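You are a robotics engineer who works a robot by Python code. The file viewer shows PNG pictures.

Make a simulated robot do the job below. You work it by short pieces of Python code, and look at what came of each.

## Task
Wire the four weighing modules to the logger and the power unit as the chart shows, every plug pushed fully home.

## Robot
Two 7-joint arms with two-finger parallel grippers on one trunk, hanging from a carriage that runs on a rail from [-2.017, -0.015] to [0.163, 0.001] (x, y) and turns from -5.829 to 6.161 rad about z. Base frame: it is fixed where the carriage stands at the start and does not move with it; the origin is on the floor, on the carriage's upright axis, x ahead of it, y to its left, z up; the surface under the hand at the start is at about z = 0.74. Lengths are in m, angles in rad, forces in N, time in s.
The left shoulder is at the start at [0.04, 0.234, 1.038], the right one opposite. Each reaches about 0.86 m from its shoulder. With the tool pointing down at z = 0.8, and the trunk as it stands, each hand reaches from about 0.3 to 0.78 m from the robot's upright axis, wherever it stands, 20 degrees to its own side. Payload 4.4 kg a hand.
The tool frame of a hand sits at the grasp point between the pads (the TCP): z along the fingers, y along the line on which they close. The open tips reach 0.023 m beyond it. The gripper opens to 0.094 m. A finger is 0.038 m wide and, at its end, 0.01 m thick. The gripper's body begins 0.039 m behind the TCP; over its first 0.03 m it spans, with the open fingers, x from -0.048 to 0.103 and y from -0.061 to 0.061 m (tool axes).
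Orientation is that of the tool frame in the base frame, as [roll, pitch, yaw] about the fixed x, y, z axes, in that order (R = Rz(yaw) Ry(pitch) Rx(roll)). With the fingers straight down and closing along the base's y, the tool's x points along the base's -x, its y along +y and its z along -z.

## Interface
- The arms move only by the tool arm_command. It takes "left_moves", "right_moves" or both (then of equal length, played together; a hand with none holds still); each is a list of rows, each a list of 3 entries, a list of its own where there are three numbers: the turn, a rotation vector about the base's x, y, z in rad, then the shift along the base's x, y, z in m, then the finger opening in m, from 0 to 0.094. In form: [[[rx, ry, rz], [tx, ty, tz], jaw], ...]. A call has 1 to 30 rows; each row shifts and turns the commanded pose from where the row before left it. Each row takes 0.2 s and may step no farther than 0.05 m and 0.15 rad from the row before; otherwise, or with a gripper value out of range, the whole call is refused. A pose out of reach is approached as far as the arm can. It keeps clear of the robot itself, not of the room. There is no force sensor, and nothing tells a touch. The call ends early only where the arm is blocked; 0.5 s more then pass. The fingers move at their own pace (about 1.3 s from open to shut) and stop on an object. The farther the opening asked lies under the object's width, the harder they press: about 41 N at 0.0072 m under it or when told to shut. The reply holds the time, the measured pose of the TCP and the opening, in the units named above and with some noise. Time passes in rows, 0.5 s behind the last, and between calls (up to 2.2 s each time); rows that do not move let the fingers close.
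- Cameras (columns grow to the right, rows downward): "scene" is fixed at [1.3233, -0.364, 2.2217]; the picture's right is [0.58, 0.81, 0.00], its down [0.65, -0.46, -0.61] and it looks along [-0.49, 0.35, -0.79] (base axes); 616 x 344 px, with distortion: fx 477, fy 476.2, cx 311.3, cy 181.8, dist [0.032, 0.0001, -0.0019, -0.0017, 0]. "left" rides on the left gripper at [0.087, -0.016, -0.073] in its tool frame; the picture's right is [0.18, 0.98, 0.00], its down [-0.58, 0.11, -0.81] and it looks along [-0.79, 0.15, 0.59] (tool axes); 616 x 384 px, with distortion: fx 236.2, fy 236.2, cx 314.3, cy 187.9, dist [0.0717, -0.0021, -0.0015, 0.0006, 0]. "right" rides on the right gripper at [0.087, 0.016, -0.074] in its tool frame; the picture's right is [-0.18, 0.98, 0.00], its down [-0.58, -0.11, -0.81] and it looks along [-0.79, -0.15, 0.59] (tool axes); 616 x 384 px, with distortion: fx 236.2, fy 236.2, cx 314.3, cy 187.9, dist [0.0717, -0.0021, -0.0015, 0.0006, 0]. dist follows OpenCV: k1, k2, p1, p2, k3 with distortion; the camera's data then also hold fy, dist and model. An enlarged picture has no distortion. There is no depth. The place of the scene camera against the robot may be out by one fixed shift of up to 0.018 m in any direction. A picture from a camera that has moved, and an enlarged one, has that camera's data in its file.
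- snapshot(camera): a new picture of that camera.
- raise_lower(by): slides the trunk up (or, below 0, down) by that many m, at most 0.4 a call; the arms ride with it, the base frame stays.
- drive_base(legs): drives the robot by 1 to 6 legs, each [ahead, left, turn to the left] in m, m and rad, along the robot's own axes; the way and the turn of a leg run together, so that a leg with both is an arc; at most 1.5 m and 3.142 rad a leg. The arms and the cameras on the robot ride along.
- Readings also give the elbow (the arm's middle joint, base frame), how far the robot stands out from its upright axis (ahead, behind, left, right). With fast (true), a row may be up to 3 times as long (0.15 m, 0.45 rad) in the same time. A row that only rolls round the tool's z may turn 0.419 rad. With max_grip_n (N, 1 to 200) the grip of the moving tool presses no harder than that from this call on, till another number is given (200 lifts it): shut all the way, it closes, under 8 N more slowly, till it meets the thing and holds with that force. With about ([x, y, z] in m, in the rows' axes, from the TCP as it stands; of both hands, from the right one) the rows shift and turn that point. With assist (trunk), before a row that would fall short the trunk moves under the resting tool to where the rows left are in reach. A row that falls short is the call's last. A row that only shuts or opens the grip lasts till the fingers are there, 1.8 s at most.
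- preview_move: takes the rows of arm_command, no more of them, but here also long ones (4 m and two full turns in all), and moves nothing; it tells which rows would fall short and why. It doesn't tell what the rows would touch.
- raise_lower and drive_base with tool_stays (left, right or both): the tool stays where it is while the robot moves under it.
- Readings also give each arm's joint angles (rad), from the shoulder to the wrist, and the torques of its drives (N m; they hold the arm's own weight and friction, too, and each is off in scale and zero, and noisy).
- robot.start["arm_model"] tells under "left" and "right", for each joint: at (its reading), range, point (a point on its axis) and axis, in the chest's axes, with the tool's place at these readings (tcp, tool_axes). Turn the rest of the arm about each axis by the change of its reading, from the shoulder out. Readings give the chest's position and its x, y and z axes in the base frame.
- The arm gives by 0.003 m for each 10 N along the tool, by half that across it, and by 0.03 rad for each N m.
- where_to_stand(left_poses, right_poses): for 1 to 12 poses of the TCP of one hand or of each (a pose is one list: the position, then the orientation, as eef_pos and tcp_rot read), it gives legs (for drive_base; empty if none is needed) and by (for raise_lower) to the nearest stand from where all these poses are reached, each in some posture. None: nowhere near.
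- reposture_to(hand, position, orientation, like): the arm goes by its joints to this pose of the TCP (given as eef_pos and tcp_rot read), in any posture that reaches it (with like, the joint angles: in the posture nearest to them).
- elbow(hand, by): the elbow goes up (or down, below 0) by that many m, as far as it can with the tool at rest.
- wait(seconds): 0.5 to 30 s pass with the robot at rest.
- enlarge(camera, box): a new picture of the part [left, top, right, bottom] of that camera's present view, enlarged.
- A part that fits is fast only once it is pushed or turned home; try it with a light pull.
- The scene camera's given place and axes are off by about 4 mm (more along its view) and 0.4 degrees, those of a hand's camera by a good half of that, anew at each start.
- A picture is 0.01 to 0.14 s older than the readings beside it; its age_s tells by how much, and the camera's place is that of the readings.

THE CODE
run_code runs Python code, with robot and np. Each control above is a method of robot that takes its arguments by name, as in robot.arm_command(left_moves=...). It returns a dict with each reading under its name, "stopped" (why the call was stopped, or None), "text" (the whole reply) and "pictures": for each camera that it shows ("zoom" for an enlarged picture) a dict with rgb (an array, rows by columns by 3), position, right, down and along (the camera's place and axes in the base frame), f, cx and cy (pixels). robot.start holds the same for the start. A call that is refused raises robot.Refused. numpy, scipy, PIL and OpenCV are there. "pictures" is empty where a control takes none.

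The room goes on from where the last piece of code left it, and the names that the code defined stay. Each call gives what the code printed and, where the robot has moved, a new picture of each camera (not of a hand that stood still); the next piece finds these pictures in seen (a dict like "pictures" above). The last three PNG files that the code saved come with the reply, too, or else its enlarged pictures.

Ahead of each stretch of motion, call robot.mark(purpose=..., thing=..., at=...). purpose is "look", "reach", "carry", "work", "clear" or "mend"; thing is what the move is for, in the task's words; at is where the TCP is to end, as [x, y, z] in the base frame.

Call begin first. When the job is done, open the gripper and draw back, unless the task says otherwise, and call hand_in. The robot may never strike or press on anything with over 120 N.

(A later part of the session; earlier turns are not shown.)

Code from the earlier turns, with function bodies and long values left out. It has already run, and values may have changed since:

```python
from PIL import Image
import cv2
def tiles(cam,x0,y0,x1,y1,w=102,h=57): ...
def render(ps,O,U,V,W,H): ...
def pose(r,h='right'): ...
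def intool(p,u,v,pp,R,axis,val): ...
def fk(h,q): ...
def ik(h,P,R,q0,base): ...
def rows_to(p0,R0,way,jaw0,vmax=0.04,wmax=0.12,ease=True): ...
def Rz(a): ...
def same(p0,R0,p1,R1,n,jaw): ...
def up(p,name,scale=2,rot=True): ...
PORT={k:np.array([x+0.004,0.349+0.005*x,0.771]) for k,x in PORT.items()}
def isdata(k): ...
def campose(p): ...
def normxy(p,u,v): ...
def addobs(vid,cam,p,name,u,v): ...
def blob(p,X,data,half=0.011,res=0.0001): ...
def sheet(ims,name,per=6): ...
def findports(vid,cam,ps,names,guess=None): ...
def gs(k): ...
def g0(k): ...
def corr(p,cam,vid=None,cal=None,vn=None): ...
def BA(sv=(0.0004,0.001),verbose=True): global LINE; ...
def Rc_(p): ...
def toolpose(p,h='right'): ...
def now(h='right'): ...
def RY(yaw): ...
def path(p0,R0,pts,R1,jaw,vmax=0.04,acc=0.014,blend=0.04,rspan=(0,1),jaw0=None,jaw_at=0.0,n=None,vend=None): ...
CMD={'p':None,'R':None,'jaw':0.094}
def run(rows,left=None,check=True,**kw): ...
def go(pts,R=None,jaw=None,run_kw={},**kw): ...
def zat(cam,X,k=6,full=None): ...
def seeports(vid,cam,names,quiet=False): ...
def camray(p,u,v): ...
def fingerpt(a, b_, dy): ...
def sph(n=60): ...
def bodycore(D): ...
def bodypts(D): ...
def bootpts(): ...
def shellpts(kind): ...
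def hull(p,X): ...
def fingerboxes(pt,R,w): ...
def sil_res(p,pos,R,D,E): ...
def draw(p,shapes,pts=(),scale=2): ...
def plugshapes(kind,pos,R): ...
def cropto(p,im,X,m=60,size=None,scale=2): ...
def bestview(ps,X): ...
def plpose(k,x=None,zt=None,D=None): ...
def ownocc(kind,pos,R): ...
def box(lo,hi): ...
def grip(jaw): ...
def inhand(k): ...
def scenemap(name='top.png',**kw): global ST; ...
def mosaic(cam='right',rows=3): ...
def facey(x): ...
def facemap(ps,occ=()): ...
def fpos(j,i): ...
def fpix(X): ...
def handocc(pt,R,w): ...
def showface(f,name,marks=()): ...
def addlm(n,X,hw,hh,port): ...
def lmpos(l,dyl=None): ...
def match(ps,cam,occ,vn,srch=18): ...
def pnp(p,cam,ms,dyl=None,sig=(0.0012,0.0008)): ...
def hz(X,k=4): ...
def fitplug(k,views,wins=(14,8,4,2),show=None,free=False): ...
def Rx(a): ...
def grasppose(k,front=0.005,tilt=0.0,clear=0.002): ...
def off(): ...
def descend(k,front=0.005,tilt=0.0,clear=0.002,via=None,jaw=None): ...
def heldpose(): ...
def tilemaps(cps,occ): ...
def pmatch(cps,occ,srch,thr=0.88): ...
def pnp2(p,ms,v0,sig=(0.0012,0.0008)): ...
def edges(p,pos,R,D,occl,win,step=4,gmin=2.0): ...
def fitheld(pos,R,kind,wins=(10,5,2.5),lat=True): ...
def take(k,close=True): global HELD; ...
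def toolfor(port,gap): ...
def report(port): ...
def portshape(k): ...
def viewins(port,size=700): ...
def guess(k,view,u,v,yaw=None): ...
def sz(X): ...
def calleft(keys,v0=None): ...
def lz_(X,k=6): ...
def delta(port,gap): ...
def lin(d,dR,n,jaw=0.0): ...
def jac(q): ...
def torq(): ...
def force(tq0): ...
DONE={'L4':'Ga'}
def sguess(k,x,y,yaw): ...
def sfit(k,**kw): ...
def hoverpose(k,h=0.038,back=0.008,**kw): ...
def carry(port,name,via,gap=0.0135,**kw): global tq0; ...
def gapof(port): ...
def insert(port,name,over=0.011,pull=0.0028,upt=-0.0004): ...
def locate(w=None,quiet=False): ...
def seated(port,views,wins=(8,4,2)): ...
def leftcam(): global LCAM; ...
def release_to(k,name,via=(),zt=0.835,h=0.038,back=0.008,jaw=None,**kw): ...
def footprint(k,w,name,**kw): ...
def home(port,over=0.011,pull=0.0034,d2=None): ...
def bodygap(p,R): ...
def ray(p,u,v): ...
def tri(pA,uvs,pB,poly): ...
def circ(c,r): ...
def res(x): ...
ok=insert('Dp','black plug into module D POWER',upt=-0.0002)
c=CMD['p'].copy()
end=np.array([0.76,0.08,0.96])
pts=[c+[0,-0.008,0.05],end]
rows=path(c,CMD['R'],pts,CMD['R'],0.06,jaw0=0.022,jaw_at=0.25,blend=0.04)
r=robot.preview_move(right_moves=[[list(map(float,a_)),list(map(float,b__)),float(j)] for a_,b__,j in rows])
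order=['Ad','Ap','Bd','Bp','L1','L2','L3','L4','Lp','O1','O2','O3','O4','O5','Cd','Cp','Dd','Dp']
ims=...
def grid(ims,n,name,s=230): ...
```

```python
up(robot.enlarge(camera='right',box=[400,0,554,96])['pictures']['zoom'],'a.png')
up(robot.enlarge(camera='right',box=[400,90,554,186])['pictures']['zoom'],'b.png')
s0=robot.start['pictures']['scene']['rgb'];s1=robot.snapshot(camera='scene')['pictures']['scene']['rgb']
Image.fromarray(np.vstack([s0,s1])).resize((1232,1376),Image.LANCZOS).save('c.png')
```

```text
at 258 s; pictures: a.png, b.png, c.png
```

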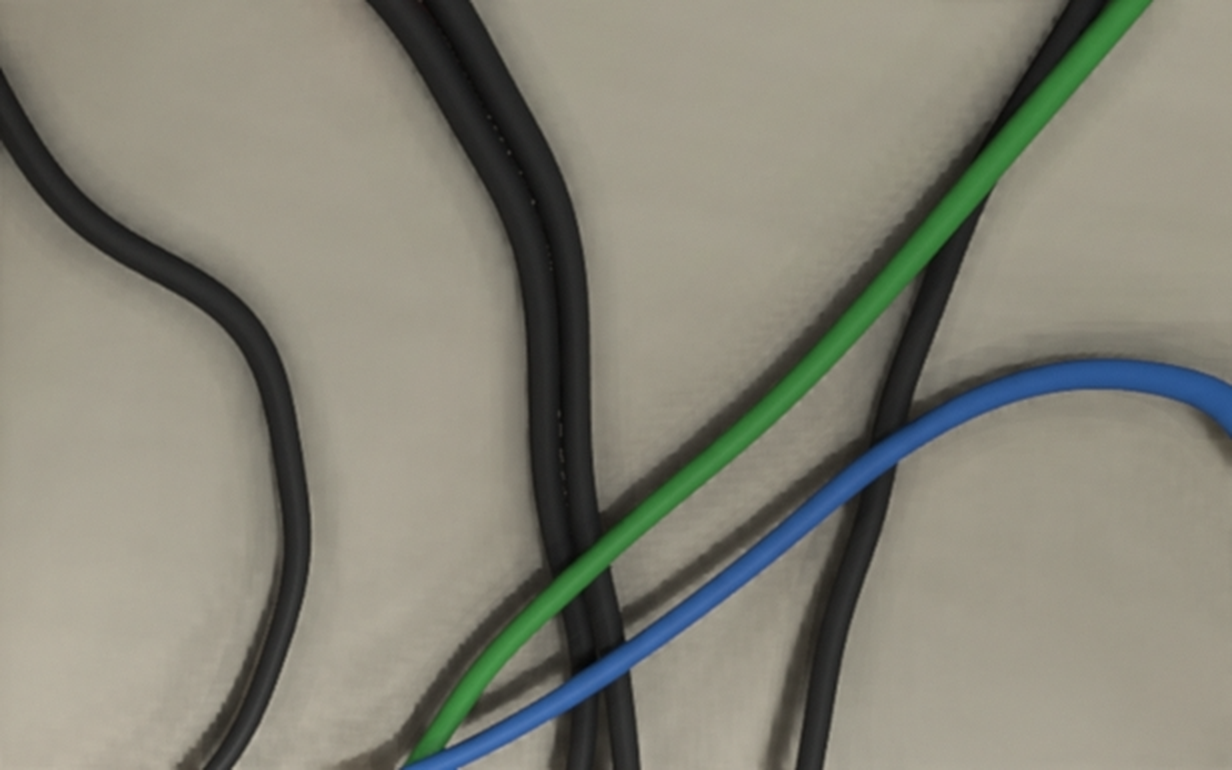

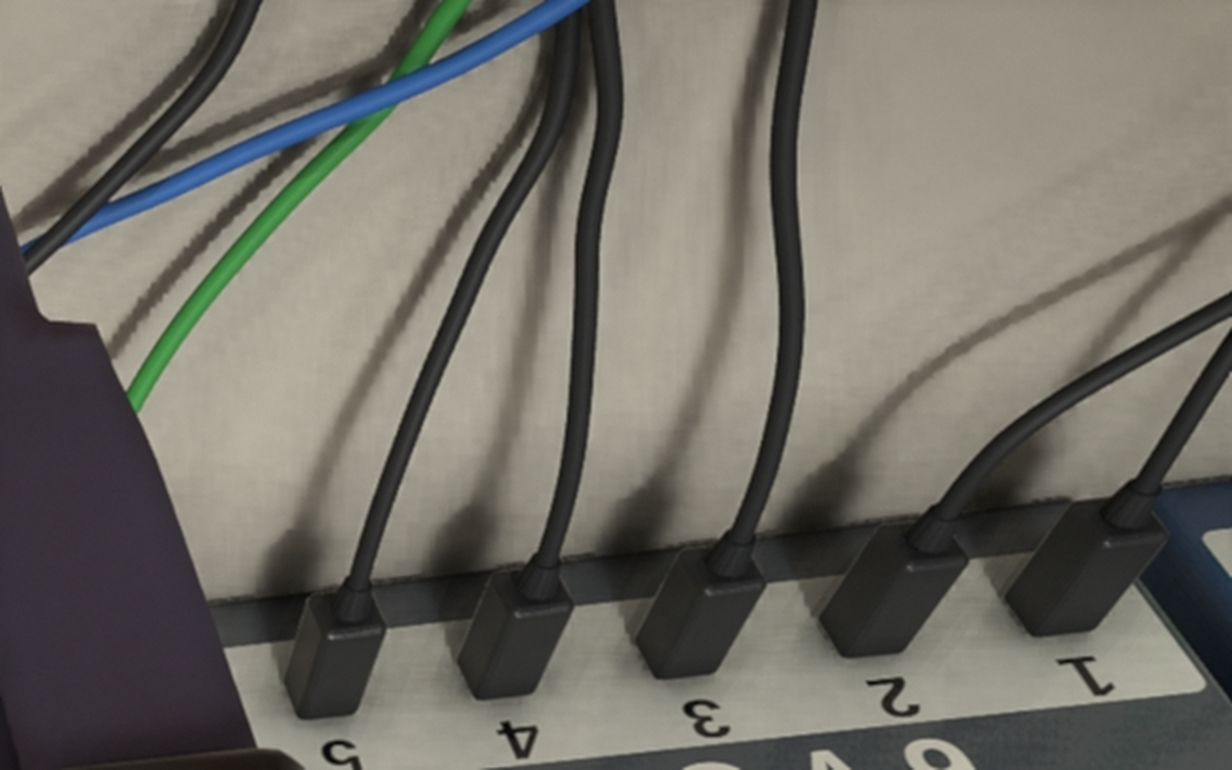

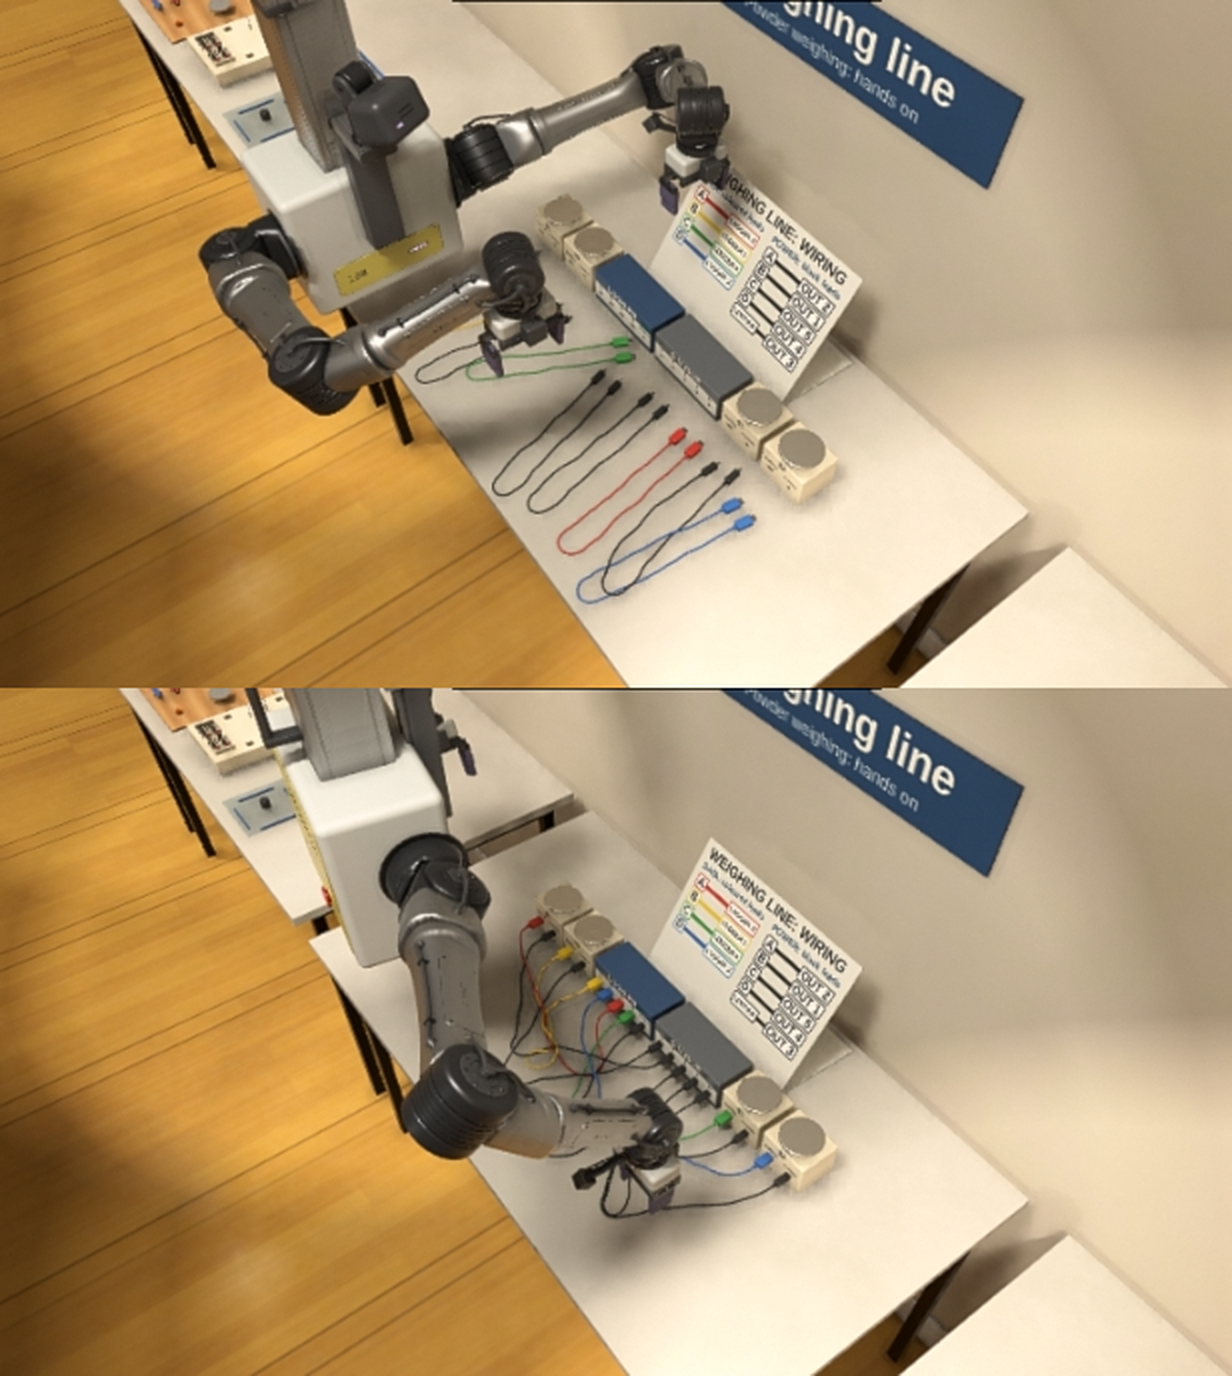

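Request:
hand_in()

```text
Handed in.
```

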